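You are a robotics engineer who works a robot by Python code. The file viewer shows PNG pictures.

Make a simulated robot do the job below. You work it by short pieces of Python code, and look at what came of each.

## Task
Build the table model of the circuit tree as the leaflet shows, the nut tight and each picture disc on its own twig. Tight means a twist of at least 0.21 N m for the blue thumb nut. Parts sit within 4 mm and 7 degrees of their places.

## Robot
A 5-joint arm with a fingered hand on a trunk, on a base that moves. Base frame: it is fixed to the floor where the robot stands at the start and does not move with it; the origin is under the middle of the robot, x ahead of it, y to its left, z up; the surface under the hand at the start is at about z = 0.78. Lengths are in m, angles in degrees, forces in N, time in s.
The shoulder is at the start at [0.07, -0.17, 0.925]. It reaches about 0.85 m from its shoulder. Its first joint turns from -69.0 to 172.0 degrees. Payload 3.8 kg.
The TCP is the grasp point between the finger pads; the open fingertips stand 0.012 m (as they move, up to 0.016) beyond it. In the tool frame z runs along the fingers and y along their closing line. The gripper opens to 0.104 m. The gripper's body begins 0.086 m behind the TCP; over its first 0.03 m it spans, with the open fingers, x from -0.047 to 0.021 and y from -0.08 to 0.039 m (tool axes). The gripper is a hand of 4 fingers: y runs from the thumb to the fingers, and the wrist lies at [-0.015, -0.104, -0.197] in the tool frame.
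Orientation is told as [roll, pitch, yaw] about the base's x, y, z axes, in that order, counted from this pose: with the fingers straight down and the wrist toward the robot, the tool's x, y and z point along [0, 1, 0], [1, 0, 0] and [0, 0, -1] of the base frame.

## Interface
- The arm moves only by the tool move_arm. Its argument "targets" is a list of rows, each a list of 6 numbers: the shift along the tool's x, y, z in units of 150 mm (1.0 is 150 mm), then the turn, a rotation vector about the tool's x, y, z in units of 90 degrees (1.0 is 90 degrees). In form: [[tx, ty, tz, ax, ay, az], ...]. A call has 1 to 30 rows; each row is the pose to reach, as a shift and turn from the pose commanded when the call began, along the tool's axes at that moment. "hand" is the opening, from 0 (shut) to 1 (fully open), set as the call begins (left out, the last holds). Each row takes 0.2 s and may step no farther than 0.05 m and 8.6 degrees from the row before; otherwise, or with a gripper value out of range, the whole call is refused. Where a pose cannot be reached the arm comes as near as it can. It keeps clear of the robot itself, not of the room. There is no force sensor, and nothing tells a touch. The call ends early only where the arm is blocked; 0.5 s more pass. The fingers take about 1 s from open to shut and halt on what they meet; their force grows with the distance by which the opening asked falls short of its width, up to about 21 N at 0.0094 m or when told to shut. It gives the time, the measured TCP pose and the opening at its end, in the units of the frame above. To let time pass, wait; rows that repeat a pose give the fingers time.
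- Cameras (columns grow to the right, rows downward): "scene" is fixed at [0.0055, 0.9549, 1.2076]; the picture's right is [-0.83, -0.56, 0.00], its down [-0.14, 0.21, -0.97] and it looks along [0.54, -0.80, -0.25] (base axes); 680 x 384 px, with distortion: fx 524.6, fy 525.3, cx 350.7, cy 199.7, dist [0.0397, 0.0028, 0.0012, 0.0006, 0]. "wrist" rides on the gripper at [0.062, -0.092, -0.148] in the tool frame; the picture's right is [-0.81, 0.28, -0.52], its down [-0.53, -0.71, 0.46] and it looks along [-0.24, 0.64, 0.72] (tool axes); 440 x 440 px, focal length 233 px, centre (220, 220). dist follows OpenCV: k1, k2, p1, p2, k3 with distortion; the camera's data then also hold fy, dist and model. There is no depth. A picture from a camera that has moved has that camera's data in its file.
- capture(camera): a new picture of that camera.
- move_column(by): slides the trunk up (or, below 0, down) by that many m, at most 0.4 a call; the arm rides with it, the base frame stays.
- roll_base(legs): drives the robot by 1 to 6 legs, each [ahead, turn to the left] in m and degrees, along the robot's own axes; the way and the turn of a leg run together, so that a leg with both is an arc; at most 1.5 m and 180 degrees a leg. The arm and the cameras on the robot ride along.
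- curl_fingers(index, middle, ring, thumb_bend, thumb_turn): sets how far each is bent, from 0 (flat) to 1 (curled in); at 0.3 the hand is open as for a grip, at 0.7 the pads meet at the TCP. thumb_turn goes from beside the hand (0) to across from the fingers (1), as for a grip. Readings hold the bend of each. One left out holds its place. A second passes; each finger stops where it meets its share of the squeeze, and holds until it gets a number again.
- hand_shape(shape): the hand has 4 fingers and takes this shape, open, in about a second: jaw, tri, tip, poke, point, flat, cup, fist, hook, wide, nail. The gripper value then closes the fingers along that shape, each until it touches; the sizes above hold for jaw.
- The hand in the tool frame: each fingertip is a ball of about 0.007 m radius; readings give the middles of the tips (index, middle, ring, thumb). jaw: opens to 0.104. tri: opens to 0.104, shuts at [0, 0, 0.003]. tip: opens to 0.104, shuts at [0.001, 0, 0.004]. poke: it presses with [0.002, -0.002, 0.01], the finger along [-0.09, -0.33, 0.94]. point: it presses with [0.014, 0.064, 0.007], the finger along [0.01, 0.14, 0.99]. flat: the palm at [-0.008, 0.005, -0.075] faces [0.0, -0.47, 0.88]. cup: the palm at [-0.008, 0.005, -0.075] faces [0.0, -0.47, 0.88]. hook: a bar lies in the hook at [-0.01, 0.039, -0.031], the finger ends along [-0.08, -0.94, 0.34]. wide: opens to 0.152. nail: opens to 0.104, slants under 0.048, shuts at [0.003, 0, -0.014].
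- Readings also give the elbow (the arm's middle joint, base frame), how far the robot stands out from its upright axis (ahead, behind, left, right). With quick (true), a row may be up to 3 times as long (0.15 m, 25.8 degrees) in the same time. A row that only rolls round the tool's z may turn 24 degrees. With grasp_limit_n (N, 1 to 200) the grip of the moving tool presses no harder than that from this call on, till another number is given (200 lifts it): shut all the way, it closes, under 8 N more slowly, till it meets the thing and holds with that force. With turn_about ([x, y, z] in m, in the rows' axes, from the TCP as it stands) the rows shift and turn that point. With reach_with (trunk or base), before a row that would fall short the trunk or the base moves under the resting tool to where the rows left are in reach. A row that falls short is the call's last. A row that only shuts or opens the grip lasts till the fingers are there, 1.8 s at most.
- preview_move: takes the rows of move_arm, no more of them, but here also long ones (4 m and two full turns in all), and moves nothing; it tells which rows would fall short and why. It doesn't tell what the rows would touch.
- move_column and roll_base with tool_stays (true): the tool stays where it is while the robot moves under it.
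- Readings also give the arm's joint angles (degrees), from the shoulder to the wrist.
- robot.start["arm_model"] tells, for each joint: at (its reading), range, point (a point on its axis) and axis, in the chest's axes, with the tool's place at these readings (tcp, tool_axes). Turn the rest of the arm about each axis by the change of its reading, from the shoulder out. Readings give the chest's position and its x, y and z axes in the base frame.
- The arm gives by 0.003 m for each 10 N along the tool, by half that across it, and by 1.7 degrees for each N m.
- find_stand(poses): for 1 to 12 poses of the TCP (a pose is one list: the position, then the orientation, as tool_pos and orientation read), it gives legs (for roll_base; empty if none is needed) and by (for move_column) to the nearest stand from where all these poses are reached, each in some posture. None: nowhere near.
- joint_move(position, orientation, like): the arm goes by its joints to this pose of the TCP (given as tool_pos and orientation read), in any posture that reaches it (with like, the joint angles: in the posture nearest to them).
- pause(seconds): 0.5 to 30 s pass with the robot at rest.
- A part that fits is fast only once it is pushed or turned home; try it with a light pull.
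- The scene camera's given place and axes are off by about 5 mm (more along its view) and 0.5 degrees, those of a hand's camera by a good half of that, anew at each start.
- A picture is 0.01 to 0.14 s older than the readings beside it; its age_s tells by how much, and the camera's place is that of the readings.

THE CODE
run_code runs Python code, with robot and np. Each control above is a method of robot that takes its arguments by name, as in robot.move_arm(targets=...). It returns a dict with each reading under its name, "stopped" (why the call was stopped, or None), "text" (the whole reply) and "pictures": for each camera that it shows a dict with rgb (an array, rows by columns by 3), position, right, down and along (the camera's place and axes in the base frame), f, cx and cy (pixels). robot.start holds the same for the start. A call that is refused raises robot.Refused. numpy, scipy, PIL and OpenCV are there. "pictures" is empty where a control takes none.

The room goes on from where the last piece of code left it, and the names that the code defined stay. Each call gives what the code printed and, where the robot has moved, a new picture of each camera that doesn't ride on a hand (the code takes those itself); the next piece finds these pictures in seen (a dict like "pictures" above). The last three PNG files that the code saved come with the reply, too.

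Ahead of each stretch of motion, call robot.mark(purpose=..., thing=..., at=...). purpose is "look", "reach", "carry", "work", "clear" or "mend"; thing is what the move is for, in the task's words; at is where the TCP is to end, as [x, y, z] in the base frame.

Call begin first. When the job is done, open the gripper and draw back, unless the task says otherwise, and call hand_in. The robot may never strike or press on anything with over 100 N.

Request:
begin()

```text
The code runs in /workdir/runs/start0.
time_s: 0.0
tool_pos: [0.6287, -0.0867, 1.1518]
orientation: [0.0, 0.0, 0.0]
width: 0.1037
shape: jaw
bend: [0.3, 0.3, 0.3, 0.3, 0.97]
fingertips: [[0.0057, 0.0585, 0.0023], [-0.0106, 0.0587, 0.0043], [-0.0274, 0.0592, -0.0002], [-0.0001, -0.0587, 0.002]]
joint angles: [126.8, -6.2, 0.0, 13.6, 0.0, -103.5, 6.2]
elbow: [0.3231, -0.1327, 1.1497]
trunk travel left (down, up): [-0.378, 0.562]
robot x, y, heading: [0.0003, -0.0006, -0.0]
stands out: [0.705, 0.272, 0.309, 0.309]
chest position: [-0.0016, 0.0004, 0.9249]
chest axes: [[1.0, 0.0, 0.0], [0.0, 1.0, 0.0001], [0.0, -0.0001, 1.0]]
at 0 s; pictures: scene
```

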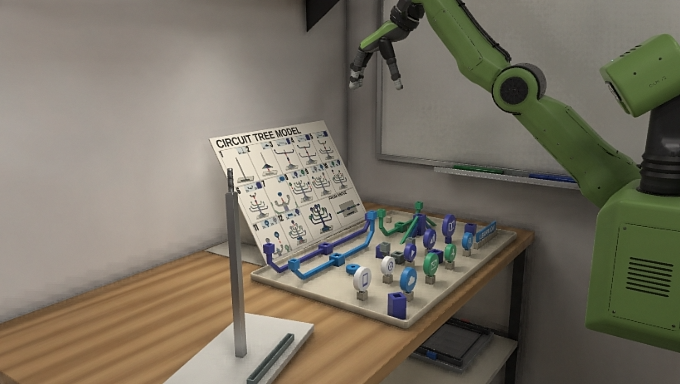

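```python
from PIL import Image
import json
print({k:v for k,v in robot.start.items() if k not in ('pictures',)})
p=robot.start['pictures']['scene']
print({k:v for k,v in p.items() if k!='rgb'})
r=robot.capture(camera='wrist')
w=r['pictures']['wrist']
print({k:v for k,v in w.items() if k!='rgb'})
Image.fromarray(w['rgb']).resize((1320,1320),Image.LANCZOS).save('w0.png')
Image.fromarray(p['rgb']).crop((150,100,550,384)).resize((1600,1136),Image.LANCZOS).save('s0.png')
```

```text
{'stopped': None, 'text': 'time_s: 0.0\ntool_pos: [0.6287, -0.0867, 1.1518]\norientation: [0.0, 0.0, 0.0]\nwidth: 0.1037\nshape: jaw\nbend: [0.3, 0.3, 0.3, 0.3, 0.97]\nfingertips: [[0.0057, 0.0585, 0.0023], [-0.0106, 0.0587, 0.0043], [-0.0274, 0.0592, -0.0002], [-0.0001, -0.0587, 0.002]]\njoint angles: [126.8, -6.2, 0.0, 13.6, 0.0, -103.5, 6.2]\nelbow: [0.3231, -0.1327, 1.1497]\ntrunk travel left (down, up): [-0.378, 0.562]\nrobot x, y, heading: [0.0003, -0.0006, -0.0]\nstands out: [0.705, 0.272, 0.309, 0.309]\nchest position: [-0.0016, 0.0004, 0.9249]\nchest axes: [[1.0, 0.0, 0.0], [0.0, 1.0, 0.0001], [0.0, -0.0001, 1.0]]', 'time_s': 0.0, 'tool_pos': [0.6287, -0.0867, 1.1518], 'orientation': [0.0, 0.0, 0.0], 'width': 0.1037, 'shape': 'jaw', 'bend': [0.3, 0.3, 0.3, 0.3, 0.97], 'fingertips': [[0.0057, 0.0585, 0.0023], [-0.0106, 0.0587, 0.0043], [-0.0274, 0.0592, -0.0002], [-0.0001, -0.0587, 0.002]], 'joint angles': [126.8, -6.2, 0.0, 13.6, 0.0, -103.5, 6.2], 'elbow': [0.3231, -0.1327, 1.1497], 'trunk travel left (down, up)': [-0.378, 0.562], 'robot x, y, heading': [0.0003, -0.0006, -0.0], 'stands out': [0.705, 0.272, 0.309, 0.309], 'chest position': [-0.0016, 0.0004, 0.9249], 'chest axes': [[1.0, 0.0, 0.0], [0.0, 1.0, 0.0001], [0.0, -0.0001, 1.0]], 'arm_model': {'at': [126.84, -6.25, 0.0, 13.61,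 0.0, -103.45, 6.25], 'range': [[-66.0, 170.0], [-23.0, 147.0], [0.0, 0.0], [2.0, 144.0], [0.0, 0.0], [-115.0, 115.0], [-172.0, 172.0]], 'point': [[0.07, -0.1003, 0.0001], [0.07, -0.1695, 0.0001], [0.151, -0.1584, 0.0608], [0.3223, -0.1325, 0.2262], [0.4024, -0.1222, 0.2769], [0.5243, -0.1018, 0.4249], [0.5574, -0.1018, 0.381]], 'axis': [[0.0, -1.0, 0.0001], [0.5997, -0.0001, -0.8003], [0.0, 0.0, 0.0], [0.0871, -0.9941, 0.0653], [0.0, 0.0, 0.0], [0.0871, -0.9941, 0.0653], [0.6019, 0.0002, -0.7986]], 'slides': [False, False, False, False, False, False, False], 'tcp': [0.6287, -0.0867, 0.2277], 'tool_axes': [[-0.0002, 1.0, 0.0001], [1.0, 0.0002, 0.0001], [0.0001, 0.0001, -1.0]]}}
{'position': array([0.0055, 0.9549, 1.2076]), 'right': array([-0.8309, -0.5564,  0.    ]), 'down': array([-0.1389,  0.2073, -0.9684]), 'along': array([ 0.5388, -0.8046, -0.2495]), 'f': 524.6, 'cx': 350.7, 'cy': 199.7, 'fy': 525.3, 'dist': array([0.0397, 0.0028, 0.0012, 0.0006, 0.    ]), 'model': 'radial', 'age_s': 0.122}
{'position': array([ 0.5352, -0.0267,  1.3017]), 'right': array([ 0.2767, -0.8099,  0.5171]), 'down': array([-0.7132, -0.5338, -0.4542]), 'along': array([ 0.644 , -0.2432, -0.7254]), 'f': 233.0, 'cx': 220.0, 'cy': 220.0, 'age_s': 0.019}
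at 0 s; pictures: w0.png, s0.png
```

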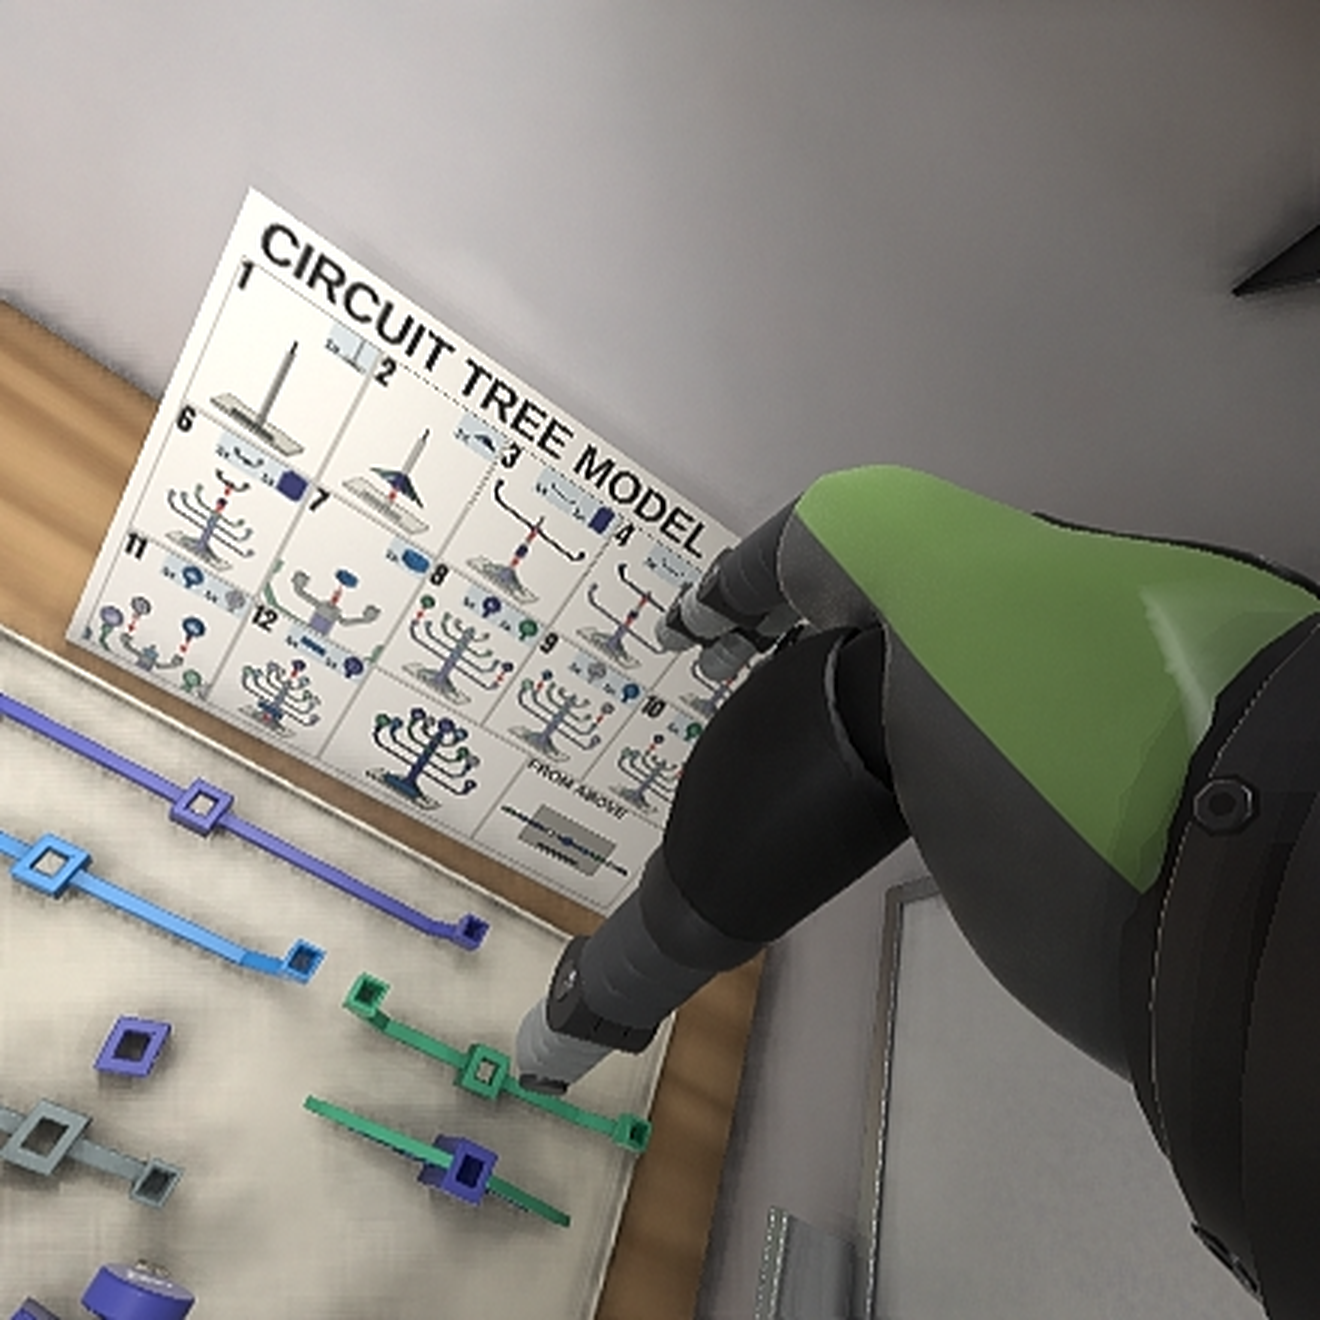

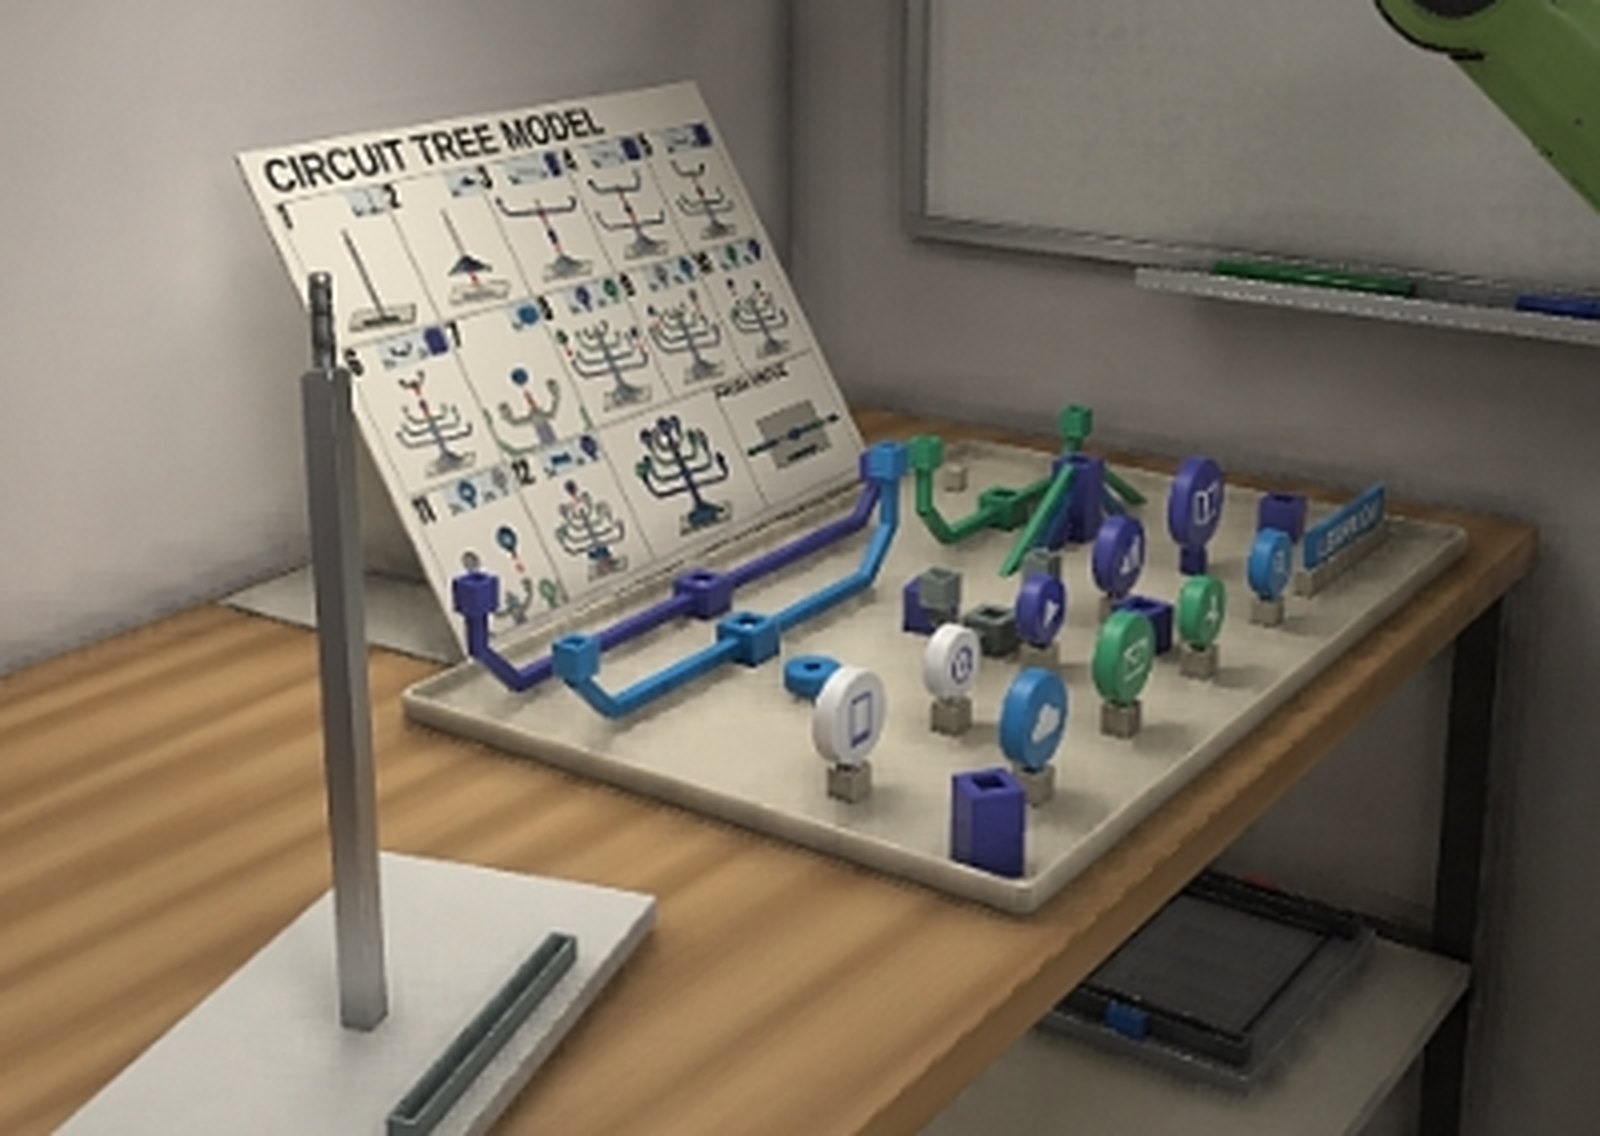

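```python
import time, os
print(os.getcwd())
lib = r'''
import numpy as np, cv2, pickle
from PIL import Image, ImageDraw
from scipy.spatial.transform import Rotation as Rot
from scipy.optimize import least_squares
np.set_printoptions(precision=4, suppress=True, linewidth=160)
R0=np.array([[0,1,0],[1,0,0],[0,0,-1.]]).T
def ori2R(o): return Rot.from_euler('xyz',o,degrees=True).as_matrix()@R0
def R2ori(R): return Rot.from_matrix(R@R0.T).as_euler('xyz',degrees=True)
def camR(c):
    M=np.array([c['right'],c['down'],c['along']],float)
    U,_,Vt=np.linalg.svd(M); return U@Vt
def camK(c): return np.array([[c['f'],0,c['cx']],[0,c.get('fy',c['f']),c['cy']],[0,0,1.]])
def proj(c,P):
    P=np.atleast_2d(np.array(P,float)); X=(P-c['position'])@camR(c).T
    d=np.array(c.get('dist',np.zeros(5)),float)
    x=X[:,0]/X[:,2]; y=X[:,1]/X[:,2]; r2=x*x+y*y
    k=1+d[0]*r2+d[1]*r2*r2+d[4]*r2**3
    xd=x*k+2*d[2]*x*y+d[3]*(r2+2*x*x); yd=y*k+d[2]*(r2+2*y*y)+2*d[3]*x*y
    return np.c_[c['f']*xd+c['cx'],c.get('fy',c['f'])*yd+c['cy']]
def ray(c,uv):
    d=np.array(c.get('dist',np.zeros(5)),float)
    p=cv2.undistortPoints(np.array([[uv]],float),camK(c),d)[0,0]
    v=camR(c).T@np.array([p[0],p[1],1]); return v/np.linalg.norm(v)
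def onz(c,uv,z):
    v=ray(c,uv); p=np.array(c['position']); return p+v*(z-p[2])/v[2]
def onplane(c,uv,p0,n):
    v=ray(c,uv); p=np.array(c['position']); return p+v*np.dot(np.array(p0)-p,n)/np.dot(v,n)
def tri(obs):
    A=np.zeros((3,3)); b=np.zeros(3)
    for c,uv in obs:
        v=ray(c,uv); M=np.eye(3)-np.outer(v,v); A+=M; b+=M@c['position']
    P=np.linalg.solve(A,b)
    return P,[np.round(proj(c,P)[0]-uv,1).tolist() for c,uv in obs]
def zoom(c,box,s,name,pts=None,lines=None,grid=10,gamma=1.0):
    x0,y0,x1,y1=box
    rgb=c['rgb']
    if gamma!=1.0: rgb=(255*(rgb/255.)**gamma).astype(np.uint8)
    im=Image.fromarray(rgb).crop(box).resize(((x1-x0)*s,(y1-y0)*s),Image.BICUBIC)
    d=ImageDraw.Draw(im)
    T=lambda p:((p[0]-x0+.5)*s,(p[1]-y0+.5)*s)
    if grid:
        for x in range(-(-x0//grid)*grid,x1,grid):
            X=T((x,0))[0]; d.line([(X,0),(X,8)],fill=(255,255,0)); d.text((X+2,8),str(x),fill=(255,255,0))
        for y in range(-(-y0//grid)*grid,y1,grid):
            Y=T((0,y))[1]; d.line([(0,Y),(8,Y)],fill=(255,255,0)); d.text((10,Y-5),str(y),fill=(255,255,0))
    if pts is not None:
        for p in pts:
            X,Y=T(p); d.ellipse([X-2,Y-2,X+2,Y+2],fill=(255,0,0))
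    if lines is not None:
        for a,b in lines: d.line([T(a),T(b)],fill=(255,0,0))
    if name: im.save(name)
    return im
'''
open('lib.py','w').write(lib); exec(lib)
S0=robot.start['pictures']['scene']; W0=w
f3=lambda x,y:(x/3-.5,y/3-.5)
f4=lambda x,y:(150+x/4-.5,100+y/4-.5)
for n,a,b in [('leaf TL',f4(236,152),f3(250,187)),('purple hub',f4(703,578),f3(202,803)),('blue hub',f4(749,622),f3(50,863)),('green hub',f4(1003,495),f3(486,1071)),('root top',f4(1078,459),f3(470,1171)),('blue R',f4(886,449),f3(305,960)),('green L',f4(927,440),f3(367,992)),('green R',f4(1075,409),f3(632,1134))]:
    print(n,tri([(S0,a),(W0,b)]))
for n,a,z in [('post foot',f4(363,1020),.79),('tray NL',f4(1025,890),.79),('tray FL',f4(405,692),.79),('tray NR',f4(1467,532),.79),('plate c1',f4(655,900),.79),('plate c2',f4(385,852),.79)]:
    print(n,onz(S0,a,z))
```

```text
/workdir/runs/start0
leaf TL (array([0.8819, 0.1877, 1.05  ]), [[1.8, 2.5], [0.2, -4.8]])
purple hub (array([0.6735, 0.0522, 0.814 ]), [[2.1, 0.7], [0.3, -2.7]])
blue hub (array([0.613 , 0.0924, 0.8129]), [[2.3, 0.6], [0.6, -3.3]])
green hub (array([ 0.6067, -0.1768,  0.8175]), [[1.7, -0.0], [-0.1, -2.7]])
root top (array([ 0.557 , -0.1797,  0.8489]), [[1.6, -0.2], [-0.1, -3.0]])
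blue R (array([ 0.6115, -0.0447,  0.8772]), [[2.5, 0.3], [0.3, -4.0]])
green L (array([ 0.6084, -0.0819,  0.8749]), [[1.5, 0.1], [0.1, -2.5]])
green R (array([ 0.6023, -0.2656,  0.8556]), [[1.6, -0.2], [-0.4, -2.7]])
post foot [0.532  0.4635 0.79  ]
tray NL [0.3752 0.2374 0.79  ]
tray FL [0.7436 0.2248 0.79  ]
tray NR [ 0.3687 -0.3489  0.79  ]
plate c1 [0.4983 0.3306 0.79  ]
plate c2 [0.6226 0.361  0.79  ]
at 0 s; pictures: none, as the robot has not moved
```

```python
lib2 = r'''
AM=robot.start['arm_model']
IDX=[0,1,3,5,6]
Q0=np.array(AM['at'])[IDX]; QR=np.array(AM['range'])[IDX]
PT=np.array(AM['point'])[IDX]; AX=np.array(AM['axis'])[IDX]; AX=AX/np.linalg.norm(AX,axis=1)[:,None]
TCP0=np.array(AM['tcp']); TR0=np.array(AM['tool_axes']).T
_U,_,_V=np.linalg.svd(TR0); TR0=_U@_V
def rodr(a,t):
    K=np.array([[0,-a[2],a[1]],[a[2],0,-a[0]],[-a[1],a[0],0]]); return np.eye(3)+np.sin(t)*K+(1-np.cos(t))*K@K
def Rz(d): return rodr([0,0,1.],np.radians(d))
def Ry(d): return rodr([0,1.,0],np.radians(d))
def Rx(d): return rodr([1.,0,0],np.radians(d))
def fk(q,h,base=(0,0,0),full=False):
    R=Rz(base[2]); t=np.array([base[0],base[1],h])+R@np.array([-0.0019,0.001,0]); pts=[]
    for i in range(5):
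        pts.append(R@PT[i]+t)
        Ri=rodr(AX[i],np.radians(q[i]-Q0[i])); t=t+R@(PT[i]-Ri@PT[i]); R=R@Ri
    if full: return R@TCP0+t,R@TR0,np.array(pts)
    return R@TCP0+t,R@TR0
def rv(R): return Rot.from_matrix(R).as_rotvec()
HMIN,HMAX=0.9249-0.378,0.9249+0.562
def ik6(p,R,base,x0):
    def f(x):
        pp,RR=fk(x[:5],x[5],base); return np.r_[(pp-p)*1000,np.degrees(rv(RR@R.T))*2]
    lo=np.r_[QR[:,0],HMIN]; hi=np.r_[QR[:,1],HMAX]
    s=least_squares(f,np.clip(x0,lo+1e-6,hi-1e-6),bounds=(lo,hi),x_scale=[10,10,10,10,10,.05],max_nfev=60)
    return s.x,np.linalg.norm(s.fun[:3]),np.linalg.norm(s.fun[3:])/2
def rows_from(p0,R0_,poses):
    return [np.r_[R0_.T@(p-p0)/0.15,np.degrees(rv(R0_.T@R))/90].tolist() for p,R in poses]
'''
open('lib2.py','w').write(lib2); exec(lib2)
print(fk(Q0,0.9249,(0.0003,-0.0006,0)))
p0=np.array(robot.start['tool_pos']); Rr=ori2R(robot.start['orientation'])
for d,o in [([0,0,-.02],[0,0,0]),([0,0,-.1],[0,0,0]),([0,0,-.3],[0,0,0]),([0,0.1,0],[0,0,0]),([0,0,0],[0,0,5]),([0,0,0],[0,0,20]),([0,0,0],[3,0,0]),([0,0,0],[10,0,0])]:
    r=robot.preview_move(targets=rows_from(p0,Rr,[(p0+d,ori2R(o))]))
    print(d,o,r['text']); print('  ik',ik6(p0+d,ori2R(o),(0,0,0),np.r_[Q0,.925]))
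```

```text
(array([ 0.6271, -0.0863,  1.1526]), array([[-0.0002,  1.    ,  0.0001],
       [ 1.    ,  0.0002,  0.0001],
       [ 0.0001,  0.0001, -1.    ]]))
[0, 0, -0.02] [0, 0, 0] every row is in reach
fingertips at the last pose, as now bent (base frame): [[0.687, -0.081, 1.13], [0.688, -0.098, 1.129], [0.688, -0.115, 1.133], [0.57, -0.087, 1.131]]
  ik (array([ 126.9383,   -6.1565,   12.8718, -102.8165,    6.1622,    0.9059]), np.float64(4.4603650439756773e-13), np.float64(3.369347609944072e-15))
[0, 0, -0.1] [0, 0, 0] would fall short: row 1 (row 1: joint 4 at its end (1 is at the shoulder); short by 0.071 m and 1.0 degrees; the last pose is in reach with the trunk moved by -0.1 m; with reach_with the robot looks for a place from which the rows are in reach)
fingertips at the last pose, as now bent (base frame): [[0.687, -0.081, 1.05], [0.688, -0.098, 1.049], [0.688, -0.115, 1.053], [0.57, -0.087, 1.051]]
  ik (array([ 126.9383,   -6.1565,   12.8718, -102.8165,    6.1622,    0.8259]), np.float64(2.2247786310271851e-13), np.float64(2.1070826253822854e-15))
[0, 0, -0.3] [0, 0, 0] would fall short: row 1 (row 1: joint 4 at its end (1 is at the shoulder); short by 0.271 m and 1.0 degrees; the last pose is in reach with the trunk moved by -0.3 m; with reach_with the robot looks for a place from which the rows are in reach)
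fingertips at the last pose, as now bent (base frame): [[0.687, -0.081, 0.85], [0.688, -0.098, 0.849], [0.688, -0.115, 0.853], [0.57, -0.087, 0.851]]
  ik (array([ 126.9383,   -6.1565,   12.8718, -102.8165,    6.1622,    0.6259]), np.float64(5.551115123125783e-14), np.float64(3.3189603841436257e-15))
[0, 0.1, 0] [0, 0, 0] would fall short: row 1 (row 1: the arm is stretched; short by 0.075 m and 0.0 degrees; no clear posture reaches the last pose from here; with reach_with the robot looks for a place from which the rows are in reach)
fingertips at the last pose, as now bent (base frame): [[0.687, 0.019, 1.15], [0.688, 0.002, 1.149], [0.688, -0.015, 1.153], [0.57, 0.013, 1.151]]
  ik (array([126.972 , -15.4918,   8.173 , -98.151 ,  15.4976,   0.9546]), np.float64(5.087681048627601e-13), np.float64(1.4726928910645793e-14))
[0, 0, 0] [0, 0, 5] would fall short: row 1 (row 1: the arm is stretched; short by 0.002 m and 3.0 degrees; no clear posture reaches the last pose from here; it does with the tool turned by [1.0, -15.0, 0.0] degrees about the base axes; with reach_with the robot looks for a place from which the rows are in reach)
fingertips at the last pose, as now bent (base frame): [[0.686, -0.076, 1.15], [0.689, -0.093, 1.149], [0.69, -0.11, 1.153], [0.57, -0.092, 1.151]]
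  ik (array([ 112.6725,   -6.3077,   39.4881, -115.    ,    2.0907,    0.9553]), np.float64(0.27017596816796663), np.float64(1.4512010017047516))
[0, 0, 0] [0, 0, 20] would fall short: row 1 (row 1: the arm is stretched; short by 0.001 m and 19.0 degrees; no clear posture reaches the last pose from here; with reach_with the robot looks for a place from which the rows are in reach)
fingertips at the last pose, as now bent (base frame): [[0.681, -0.061, 1.15], [0.688, -0.077, 1.149], [0.694, -0.093, 1.153], [0.573, -0.107, 1.151]]
  ik (array([ 111.273 ,   -7.1193,   40.6025, -115.    ,   -9.3907,    0.9655]), np.float64(2.169511175632955), np.float64(10.082671755843615))
[0, 0, 0] [3, 0, 0] every row is in reach
fingertips at the last pose, as now bent (base frame): [[0.687, -0.081, 1.15], [0.688, -0.098, 1.148], [0.688, -0.115, 1.151], [0.57, -0.087, 1.151]]
  ik (array([ 113.2259,   -5.9781,   38.9979, -115.    ,    7.5949,    0.951 ]), np.float64(0.16923473765315342), np.float64(0.9666574687691067))
[0, 0, 0] [10, 0, 0] would fall short: row 1 (row 1: the arm is stretched; short by 0.002 m and 9.0 degrees; no clear posture reaches the last pose from here; with reach_with the robot looks for a place from which the rows are in reach)
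fingertips at the last pose, as now bent (base frame): [[0.687, -0.081, 1.151], [0.688, -0.097, 1.147], [0.688, -0.115, 1.148], [0.57, -0.087, 1.151]]
  ik (array([ 113.069 ,   -5.7957,   40.2188, -115.    ,   11.5628,    0.946 ]), np.float64(1.1438981245389523), np.float64(6.510330156574826))
at 0 s; pictures: scene
```

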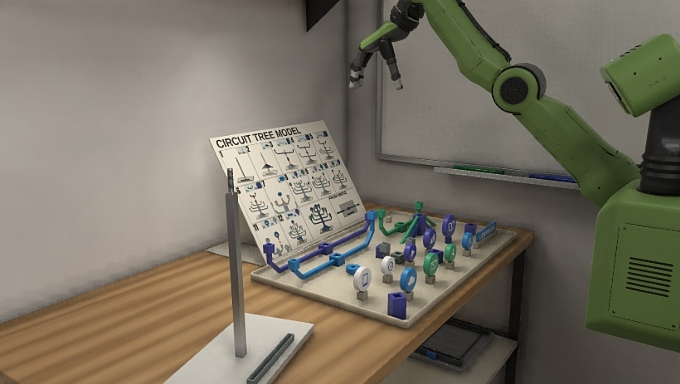

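```python
for n,a,b in [('leaf TL',f4(236,152),f3(250,187)),('leaf BR',f4(866,452),f3(607,917)),('1',f4(286,216),f3(246,275)),('2',f4(394,196),f3(385,372)),('3',f4(485,180),f3(511,455)),('4',f4(571,161),f3(625,535)),('6',f4(354,362),f3(186,418)),('11',f4(425,510),f3(136,546)),('12',f4(523,472),f3(265,618)),('8',f4(545,307),f3(439,575)),('final',f4(685,495),f3(415,772))]:
    print(n,tri([(S0,a),(W0,b)]))
for a in [(535,232),(365,384),(0,325),(200,252)]: print(a,onz(S0,a,.78))
for a in [f3(67,638),f3(607,917)]: print(a,onz(W0,a,.783))
zoom(W0,(20,150,240,310),7,'a.png',grid=0)
zoom(S0,(340,190,520,330),9,'b.png')
```

```text
leaf TL (array([0.8819, 0.1877, 1.05  ]), [[1.8, 2.5], [0.2, -4.8]])
leaf BR (array([ 0.7316, -0.2191,  0.8148]), [[3.0, 0.4], [-0.2, -3.8]])
1 (array([0.8624, 0.1733, 1.0161]), [[1.7, 2.1], [0.2, -3.9]])
2 (array([0.8619, 0.0918, 1.0167]), [[1.7, 1.9], [0.4, -3.6]])
3 (array([0.8652, 0.0119, 1.0164]), [[1.6, 1.5], [0.5, -3.0]])
4 (array([ 0.8642, -0.0689,  1.0184]), [[1.8, 1.6], [0.5, -3.3]])
6 (array([0.8179, 0.1714, 0.9411]), [[2.0, 1.7], [0.2, -3.4]])
11 (array([0.7733, 0.1678, 0.8652]), [[2.2, 1.4], [0.2, -3.1]])
12 (array([0.7745, 0.0863, 0.8665]), [[2.2, 1.3], [0.3, -3.1]])
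8 (array([0.8193, 0.0112, 0.9434]), [[2.2, 1.5], [0.4, -3.4]])
final (array([ 0.7545, -0.0434,  0.8234]), [[3.0, 1.1], [0.2, -3.8]])
(535, 232) [ 0.3382 -0.4119  0.78  ]
(365, 384) [0.3463 0.4106 0.78  ]
(0, 325) [0.951 0.603 0.78 ]
(200, 252) [0.9498 0.1816 0.78  ]
(21.833333333333332, 212.16666666666666) [0.7303 0.1824 0.783 ]
(201.83333333333334, 305.1666666666667) [ 0.7365 -0.2355  0.783 ]
at 0 s; pictures: a.png, b.png
```

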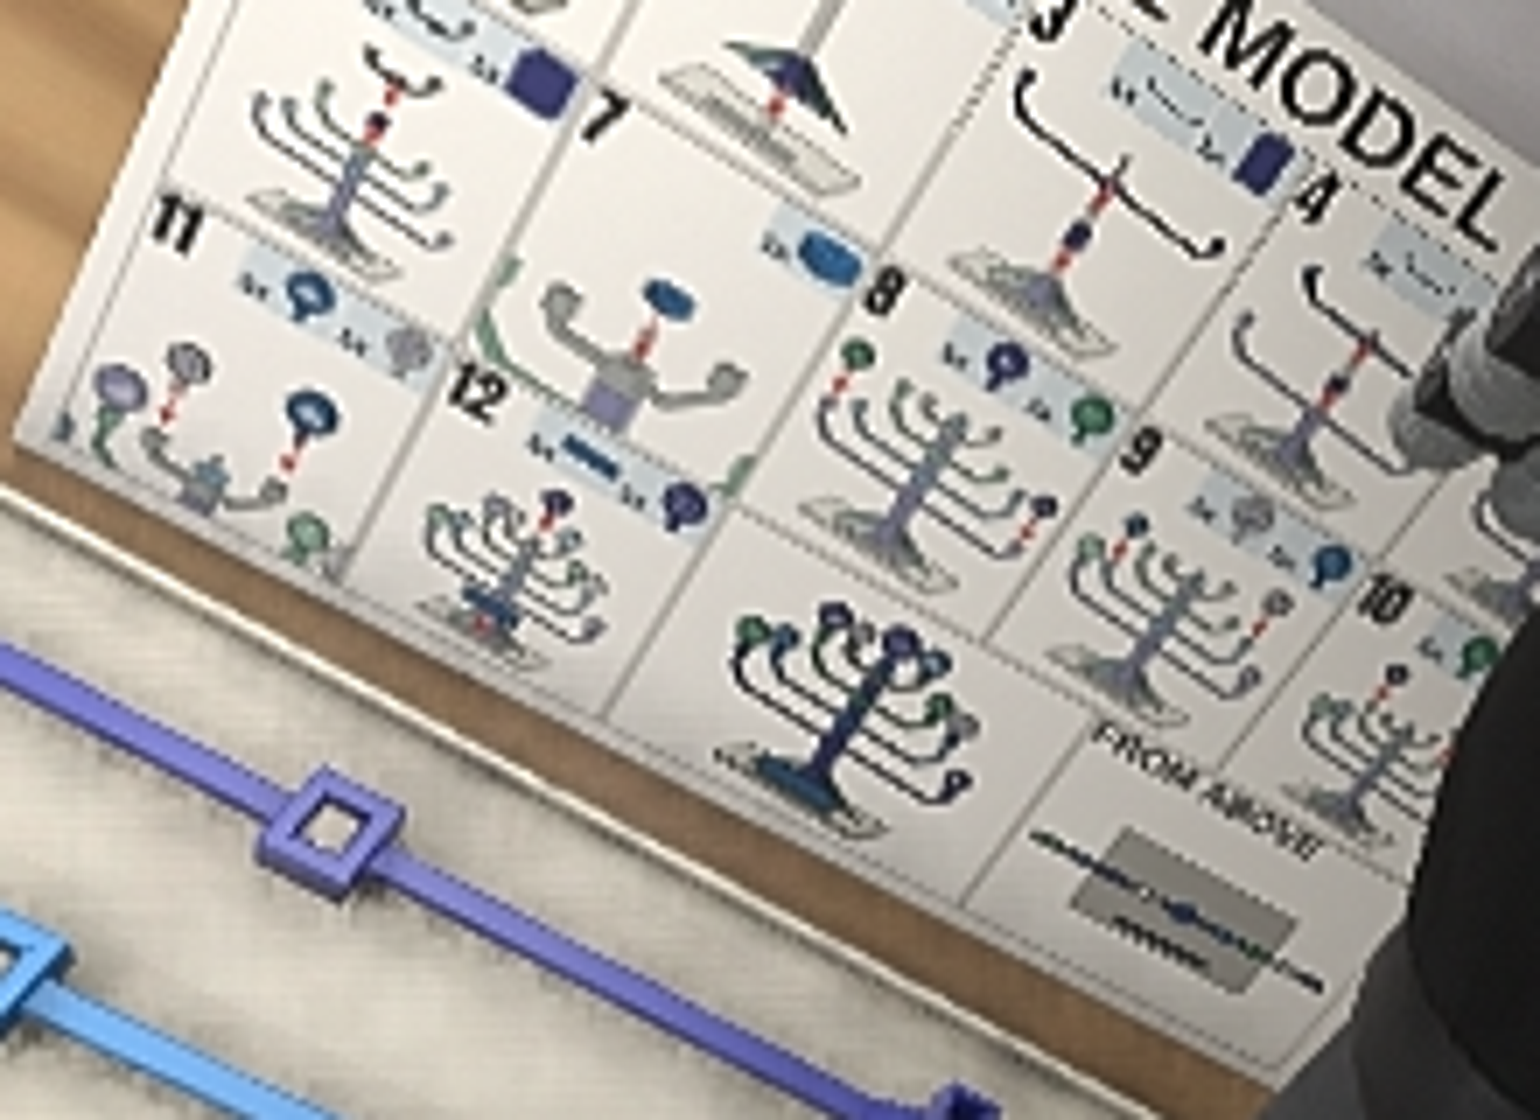

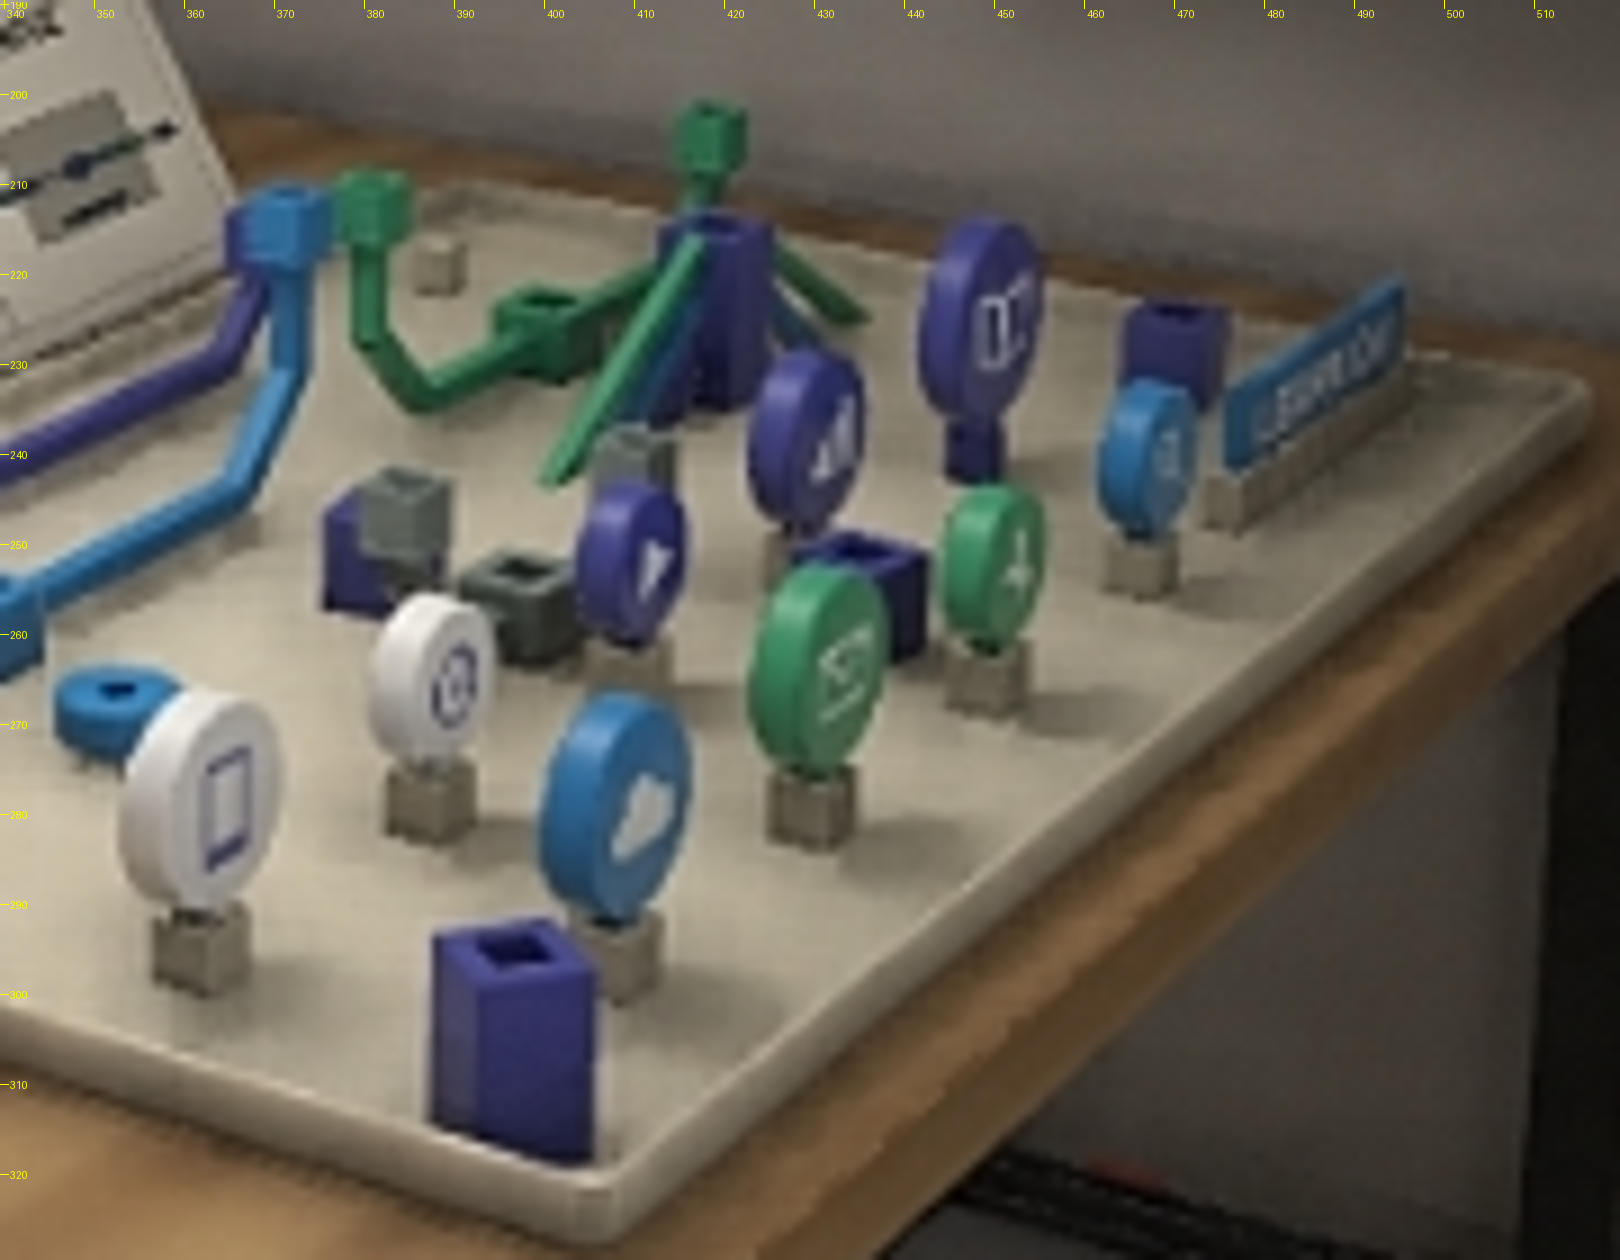

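```python
lib3 = r'''
from matplotlib.path import Path as _P
'''
CAMP=np.array([0.062,-0.092,-0.148])
_p=np.array(robot.start['tool_pos']); _R=ori2R(robot.start['orientation'])
print(_R.T@(W0['position']-_p), camR(W0)@_R)
CAMP=_R.T@(W0['position']-_p); CAMR=camR(W0)@_R
def wcam(p,R):
    M=CAMR@R.T
    return dict(position=p+R@CAMP,right=M[0],down=M[1],along=M[2],f=233.,cx=220.,cy=220.)
mask=np.zeros((440,440),np.uint8)
cv2.fillPoly(mask,[(np.array([(520,1090),(515,1030),(555,945),(660,850),(690,740),(660,630),(720,550),(800,490),(880,460),(1319,590),(1319,1319),(1260,1319),(1130,1090),(900,840),(760,945),(650,1050),(570,1095)])/3).astype(np.int32)],1)
free=np.pad(1-mask,1); from scipy import ndimage as ndi
sd=(ndi.distance_transform_edt(free)-ndi.distance_transform_edt(1-free))[1:-1,1:-1]
def vis(uv):
    u=np.clip(uv,0,439); return ndi.map_coordinates(sd,[u[:,1],u[:,0]],order=1)-np.linalg.norm(u-uv,axis=1)
LP0=np.array([0.818,0,0.941]); LN=np.array([-0.866,0,0.5]); LU=np.array([0.5,0,0.866])
def leaf(y,v): return LP0+np.array([0,y,0])+LU*v
HP=np.array([[x,y,z] for x in(-.047,.024) for y in (-.068,.074) for z in (-.129,.011)]+[[.085,-.092,-.148],[.06,-.092,-.12]])
def lookcost(x,P,base=(0,0,0)):
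    p,R=fk(x[:5],x[5],base); c=wcam(p,R); uv=proj(c,P)
    if ((P-c['position'])@c['along']).min()<0.03: return 1e3,None
    a=(proj(c,P+[0,.001,0])-uv); b=(proj(c,P+LU*.001)-uv)
    s=np.linalg.svd(np.stack([a,b],-1),compute_uv=False)
    res=np.sqrt(s[:,0]*s[:,1]*np.minimum(1,1.3*s[:,1]/s[:,0]))
    H=p+HP@R.T
    cl=((H-LP0)@LN).min(); zz=H[:,2].min()
    pen=np.maximum(0,8-vis(uv)).sum()*.02+max(0,.035-cl)*100+max(0,.91-zz)*100
    return -res.min()-.3*res.mean()+pen,(res,cl,zz,p,R2ori(R))
from scipy.optimize import differential_evolution as DE
sets={'left':np.array([leaf(y,v) for y,v in[(.165,-.085),(.165,-.16),(.015,-.085),(.015,-.16),(.10,0),(.16,0)]]),
'mid':np.array([leaf(y,v) for y,v in[(.0,0),(.0,-.16),(-.07,-.16),(-.22,0),(-.22,-.07),(-.03,.085),(-.22,.085)]]),
'key':np.array([leaf(y,v) for y,v in[(.15,-.09),(.15,-.14),(.0,-.16),(-.07,-.16),(-.22,0),(0,0)]])}
LK={}
for k,P in sets.items():
    s=DE(lambda x:lookcost(x,P)[0],[(60,168),(-21,40),(5,120),(-112,60),(-60,90),(.6,1.2)],maxiter=60,popsize=12,seed=1,polish=False)
    LK[k]=s.x; print(k,s.x,s.fun,lookcost(s.x,P)[1])
```

```text
[ 0.06   -0.0935 -0.1499] [[-0.8099  0.2767 -0.5172]
 [-0.5338 -0.7133  0.4543]
 [-0.2432  0.644   0.7254]]
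left [106.4753 -20.8693  29.7729 -66.8984 -32.4483   0.7967] -1.187396835885377 (array([1.0181, 1.214 , 1.1994, 1.4202, 0.9064, 0.8567]), np.float64(0.03747015310833382), np.float64(0.9328977843806682), array([0.7503, 0.0939, 0.9793]), array([-38.5273, -21.0142,  50.1089]))
mid [118.4467   3.886   26.7216 -92.9401  26.0721   0.7013] -1.0231586984445031 (array([1.1438, 0.9414, 0.8536, 0.7995, 0.7488, 1.2011, 0.8693]), np.float64(0.04828420721023122), np.float64(0.9101281891487805), array([ 0.6979, -0.1851,  0.9504]), array([ 22.4922, -10.7354, -24.7372]))
key [114.7074 -11.3923  24.6909 -72.015  -42.6386   0.7378] -1.2233718354209635 (array([1.0461, 1.1537, 1.2895, 1.3153, 0.9199, 0.8925]), np.float64(0.035035786527106934), np.float64(0.938064588925339), array([ 0.7498, -0.0365,  0.9796]), array([-44.9273, -15.0279,  46.1257]))
at 0 s; pictures: none, as the robot has not moved
```

```python
lib3 = r'''
PICS={}; LOG=[]
def upd(r):
    global ST
    if 'tool_pos' in r: ST={k:v for k,v in r.items() if k!='pictures'}; LOG.append(ST)
    return r
def cur():
    q=np.array(ST['joint angles'])[IDX]; b=np.array(ST['robot x, y, heading']); h=ST['chest position'][2]
    return q,h,b
def pose(): return np.array(ST['tool_pos']),ori2R(ST['orientation'])
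def show(tag=''):
    print(tag,'t',ST['time_s'],'p',ST['tool_pos'],'o',ST['orientation'],'w',ST['width'],'q',cur()[0],'h',cur()[1],'base',ST['robot x, y, heading'],'stop',ST['stopped'])
def snap(name,cam='wrist'):
    r=robot.capture(camera=cam); c=dict(r['pictures'][cam]); c['st']=dict(ST); c['cam']=cam
    PICS[name]=c; pickle.dump(c,open('pic_%s.pkl'%name,'wb')); return c
def resample(poses,dp=0.04,da=7.5,ease=True):
    # dense poses -> rows of even pace, eased at both ends
    s=[0]
    for (a,A),(b,B) in zip(poses[:-1],poses[1:]):
        s.append(s[-1]+max(np.linalg.norm(b-a)/dp,np.degrees(np.linalg.norm(rv(A.T@B)))/da,1e-9))
    s=np.array(s); L=s[-1]
    if ease and L>1.5:
        n=int(np.ceil(L+1)); wts=np.ones(n); wts[0]=wts[-1]=.5
    else:
        n=max(1,int(np.ceil(L))); wts=np.ones(n)
    ts=np.cumsum(wts)/wts.sum()*L; out=[]
    for t in ts:
        i=min(np.searchsorted(s,t-1e-9),len(s)-1); i=max(i,1); u=np.clip((t-s[i-1])/(s[i]-s[i-1]),0,1)
        (a,A),(b,B)=poses[i-1],poses[i]
        out.append((a+(b-a)*u,A@Rot.from_rotvec(rv(A.T@B)*u).as_matrix()))
    return out
def qpath(qs,h,b,n=40):
    qs=np.array(qs,float)
    if len(qs)==2: Q=[qs[0]+(qs[1]-qs[0])*t for t in np.linspace(0,1,n)]
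    else:
        from scipy.interpolate import PchipInterpolator as PI
        d=np.r_[0,np.cumsum(np.linalg.norm(np.diff(qs,axis=0),axis=1)+1e-6)]
        Q=PI(d,qs)(np.linspace(0,d[-1],n*(len(qs)-1)))
    return [fk(q,h,b) for q in Q]
def qrows(way,**k):
    q,h,b=cur(); P=qpath([q]+list(way),h,b); return rows_from(*P[0],resample(P,**k))
def arm(rows,**k):
    r=upd(robot.move_arm(targets=rows,**k)); show('arm'); 
    t=r['text']
    for l in t.split('\n'):
        if 'short' in l or 'block' in l or 'trunk' in l and 'travel' not in l: print('   ',l)
    return r
def col(by,**k):
    r=upd(robot.move_column(by=float(by),**k)); show('col'); return r
def mark(purpose,thing,at): robot.mark(purpose=purpose,thing=thing,at=[float(v) for v in at])
'''
open('lib3.py','w').write(lib3); exec(lib3)
upd(robot.start); S0['st']=ST; W0['st']=ST; S0['cam']='scene'; W0['cam']='wrist'; PICS['S0']=S0; PICS['W0']=W0
xk=LK['key']
rows=qrows([xk[:5]]); print(len(rows), robot.preview_move(targets=rows)['text'])
P=qpath([cur()[0],xk[:5]],xk[5],(0,0,0)); print(min(((p+HP@R.T-LP0)@LN).min() for p,R in P),min((p+HP@R.T)[:,2].min() for p,R in P))
mark('look','leaflet',fk(xk[:5],xk[5])[0])
col(xk[5]-cur()[1]); snap('W1'); snap('S1','scene')
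arm(qrows([xk[:5]])); c=snap('W2'); snap('S2','scene')
print(fk(*cur()))
zoom(PICS['W1'],(0,0,440,440),3,'a.png',grid=20)
zoom(c,(0,0,440,440),3,'b.png',grid=20)
```

```text
10 every row is in reach
fingertips at the last pose, as now bent (base frame): [[0.79, 0.006, 1.177], [0.798, -0.004, 1.188], [0.802, -0.014, 1.202], [0.713, -0.079, 1.151]]
0.035035786527106934 0.9317457151258468
col t 2.5 p [0.6286, -0.0875, 0.9661] o [0.0, 0.0, 0.0] w 0.1037 q [ 126.9   -6.2   13.6 -103.5    6.2] h 0.7377 base [0.0003, -0.0006, -0.0] stop None
arm t 5.1 p [0.7514, -0.0372, 0.9788] o [-44.9, -14.9, 46.3] w 0.1036 q [114.6 -11.4  24.8 -72.2 -42.7] h 0.738 base [0.0003, -0.0006, -0.0] stop None
(array([ 0.75  , -0.0372,  0.9787]), array([[-0.3858,  0.6699,  0.6344],
       [ 0.6217,  0.6968, -0.3577],
       [-0.6817,  0.2564, -0.6853]]))
at 5 s; pictures: scene, a.png, b.png
```

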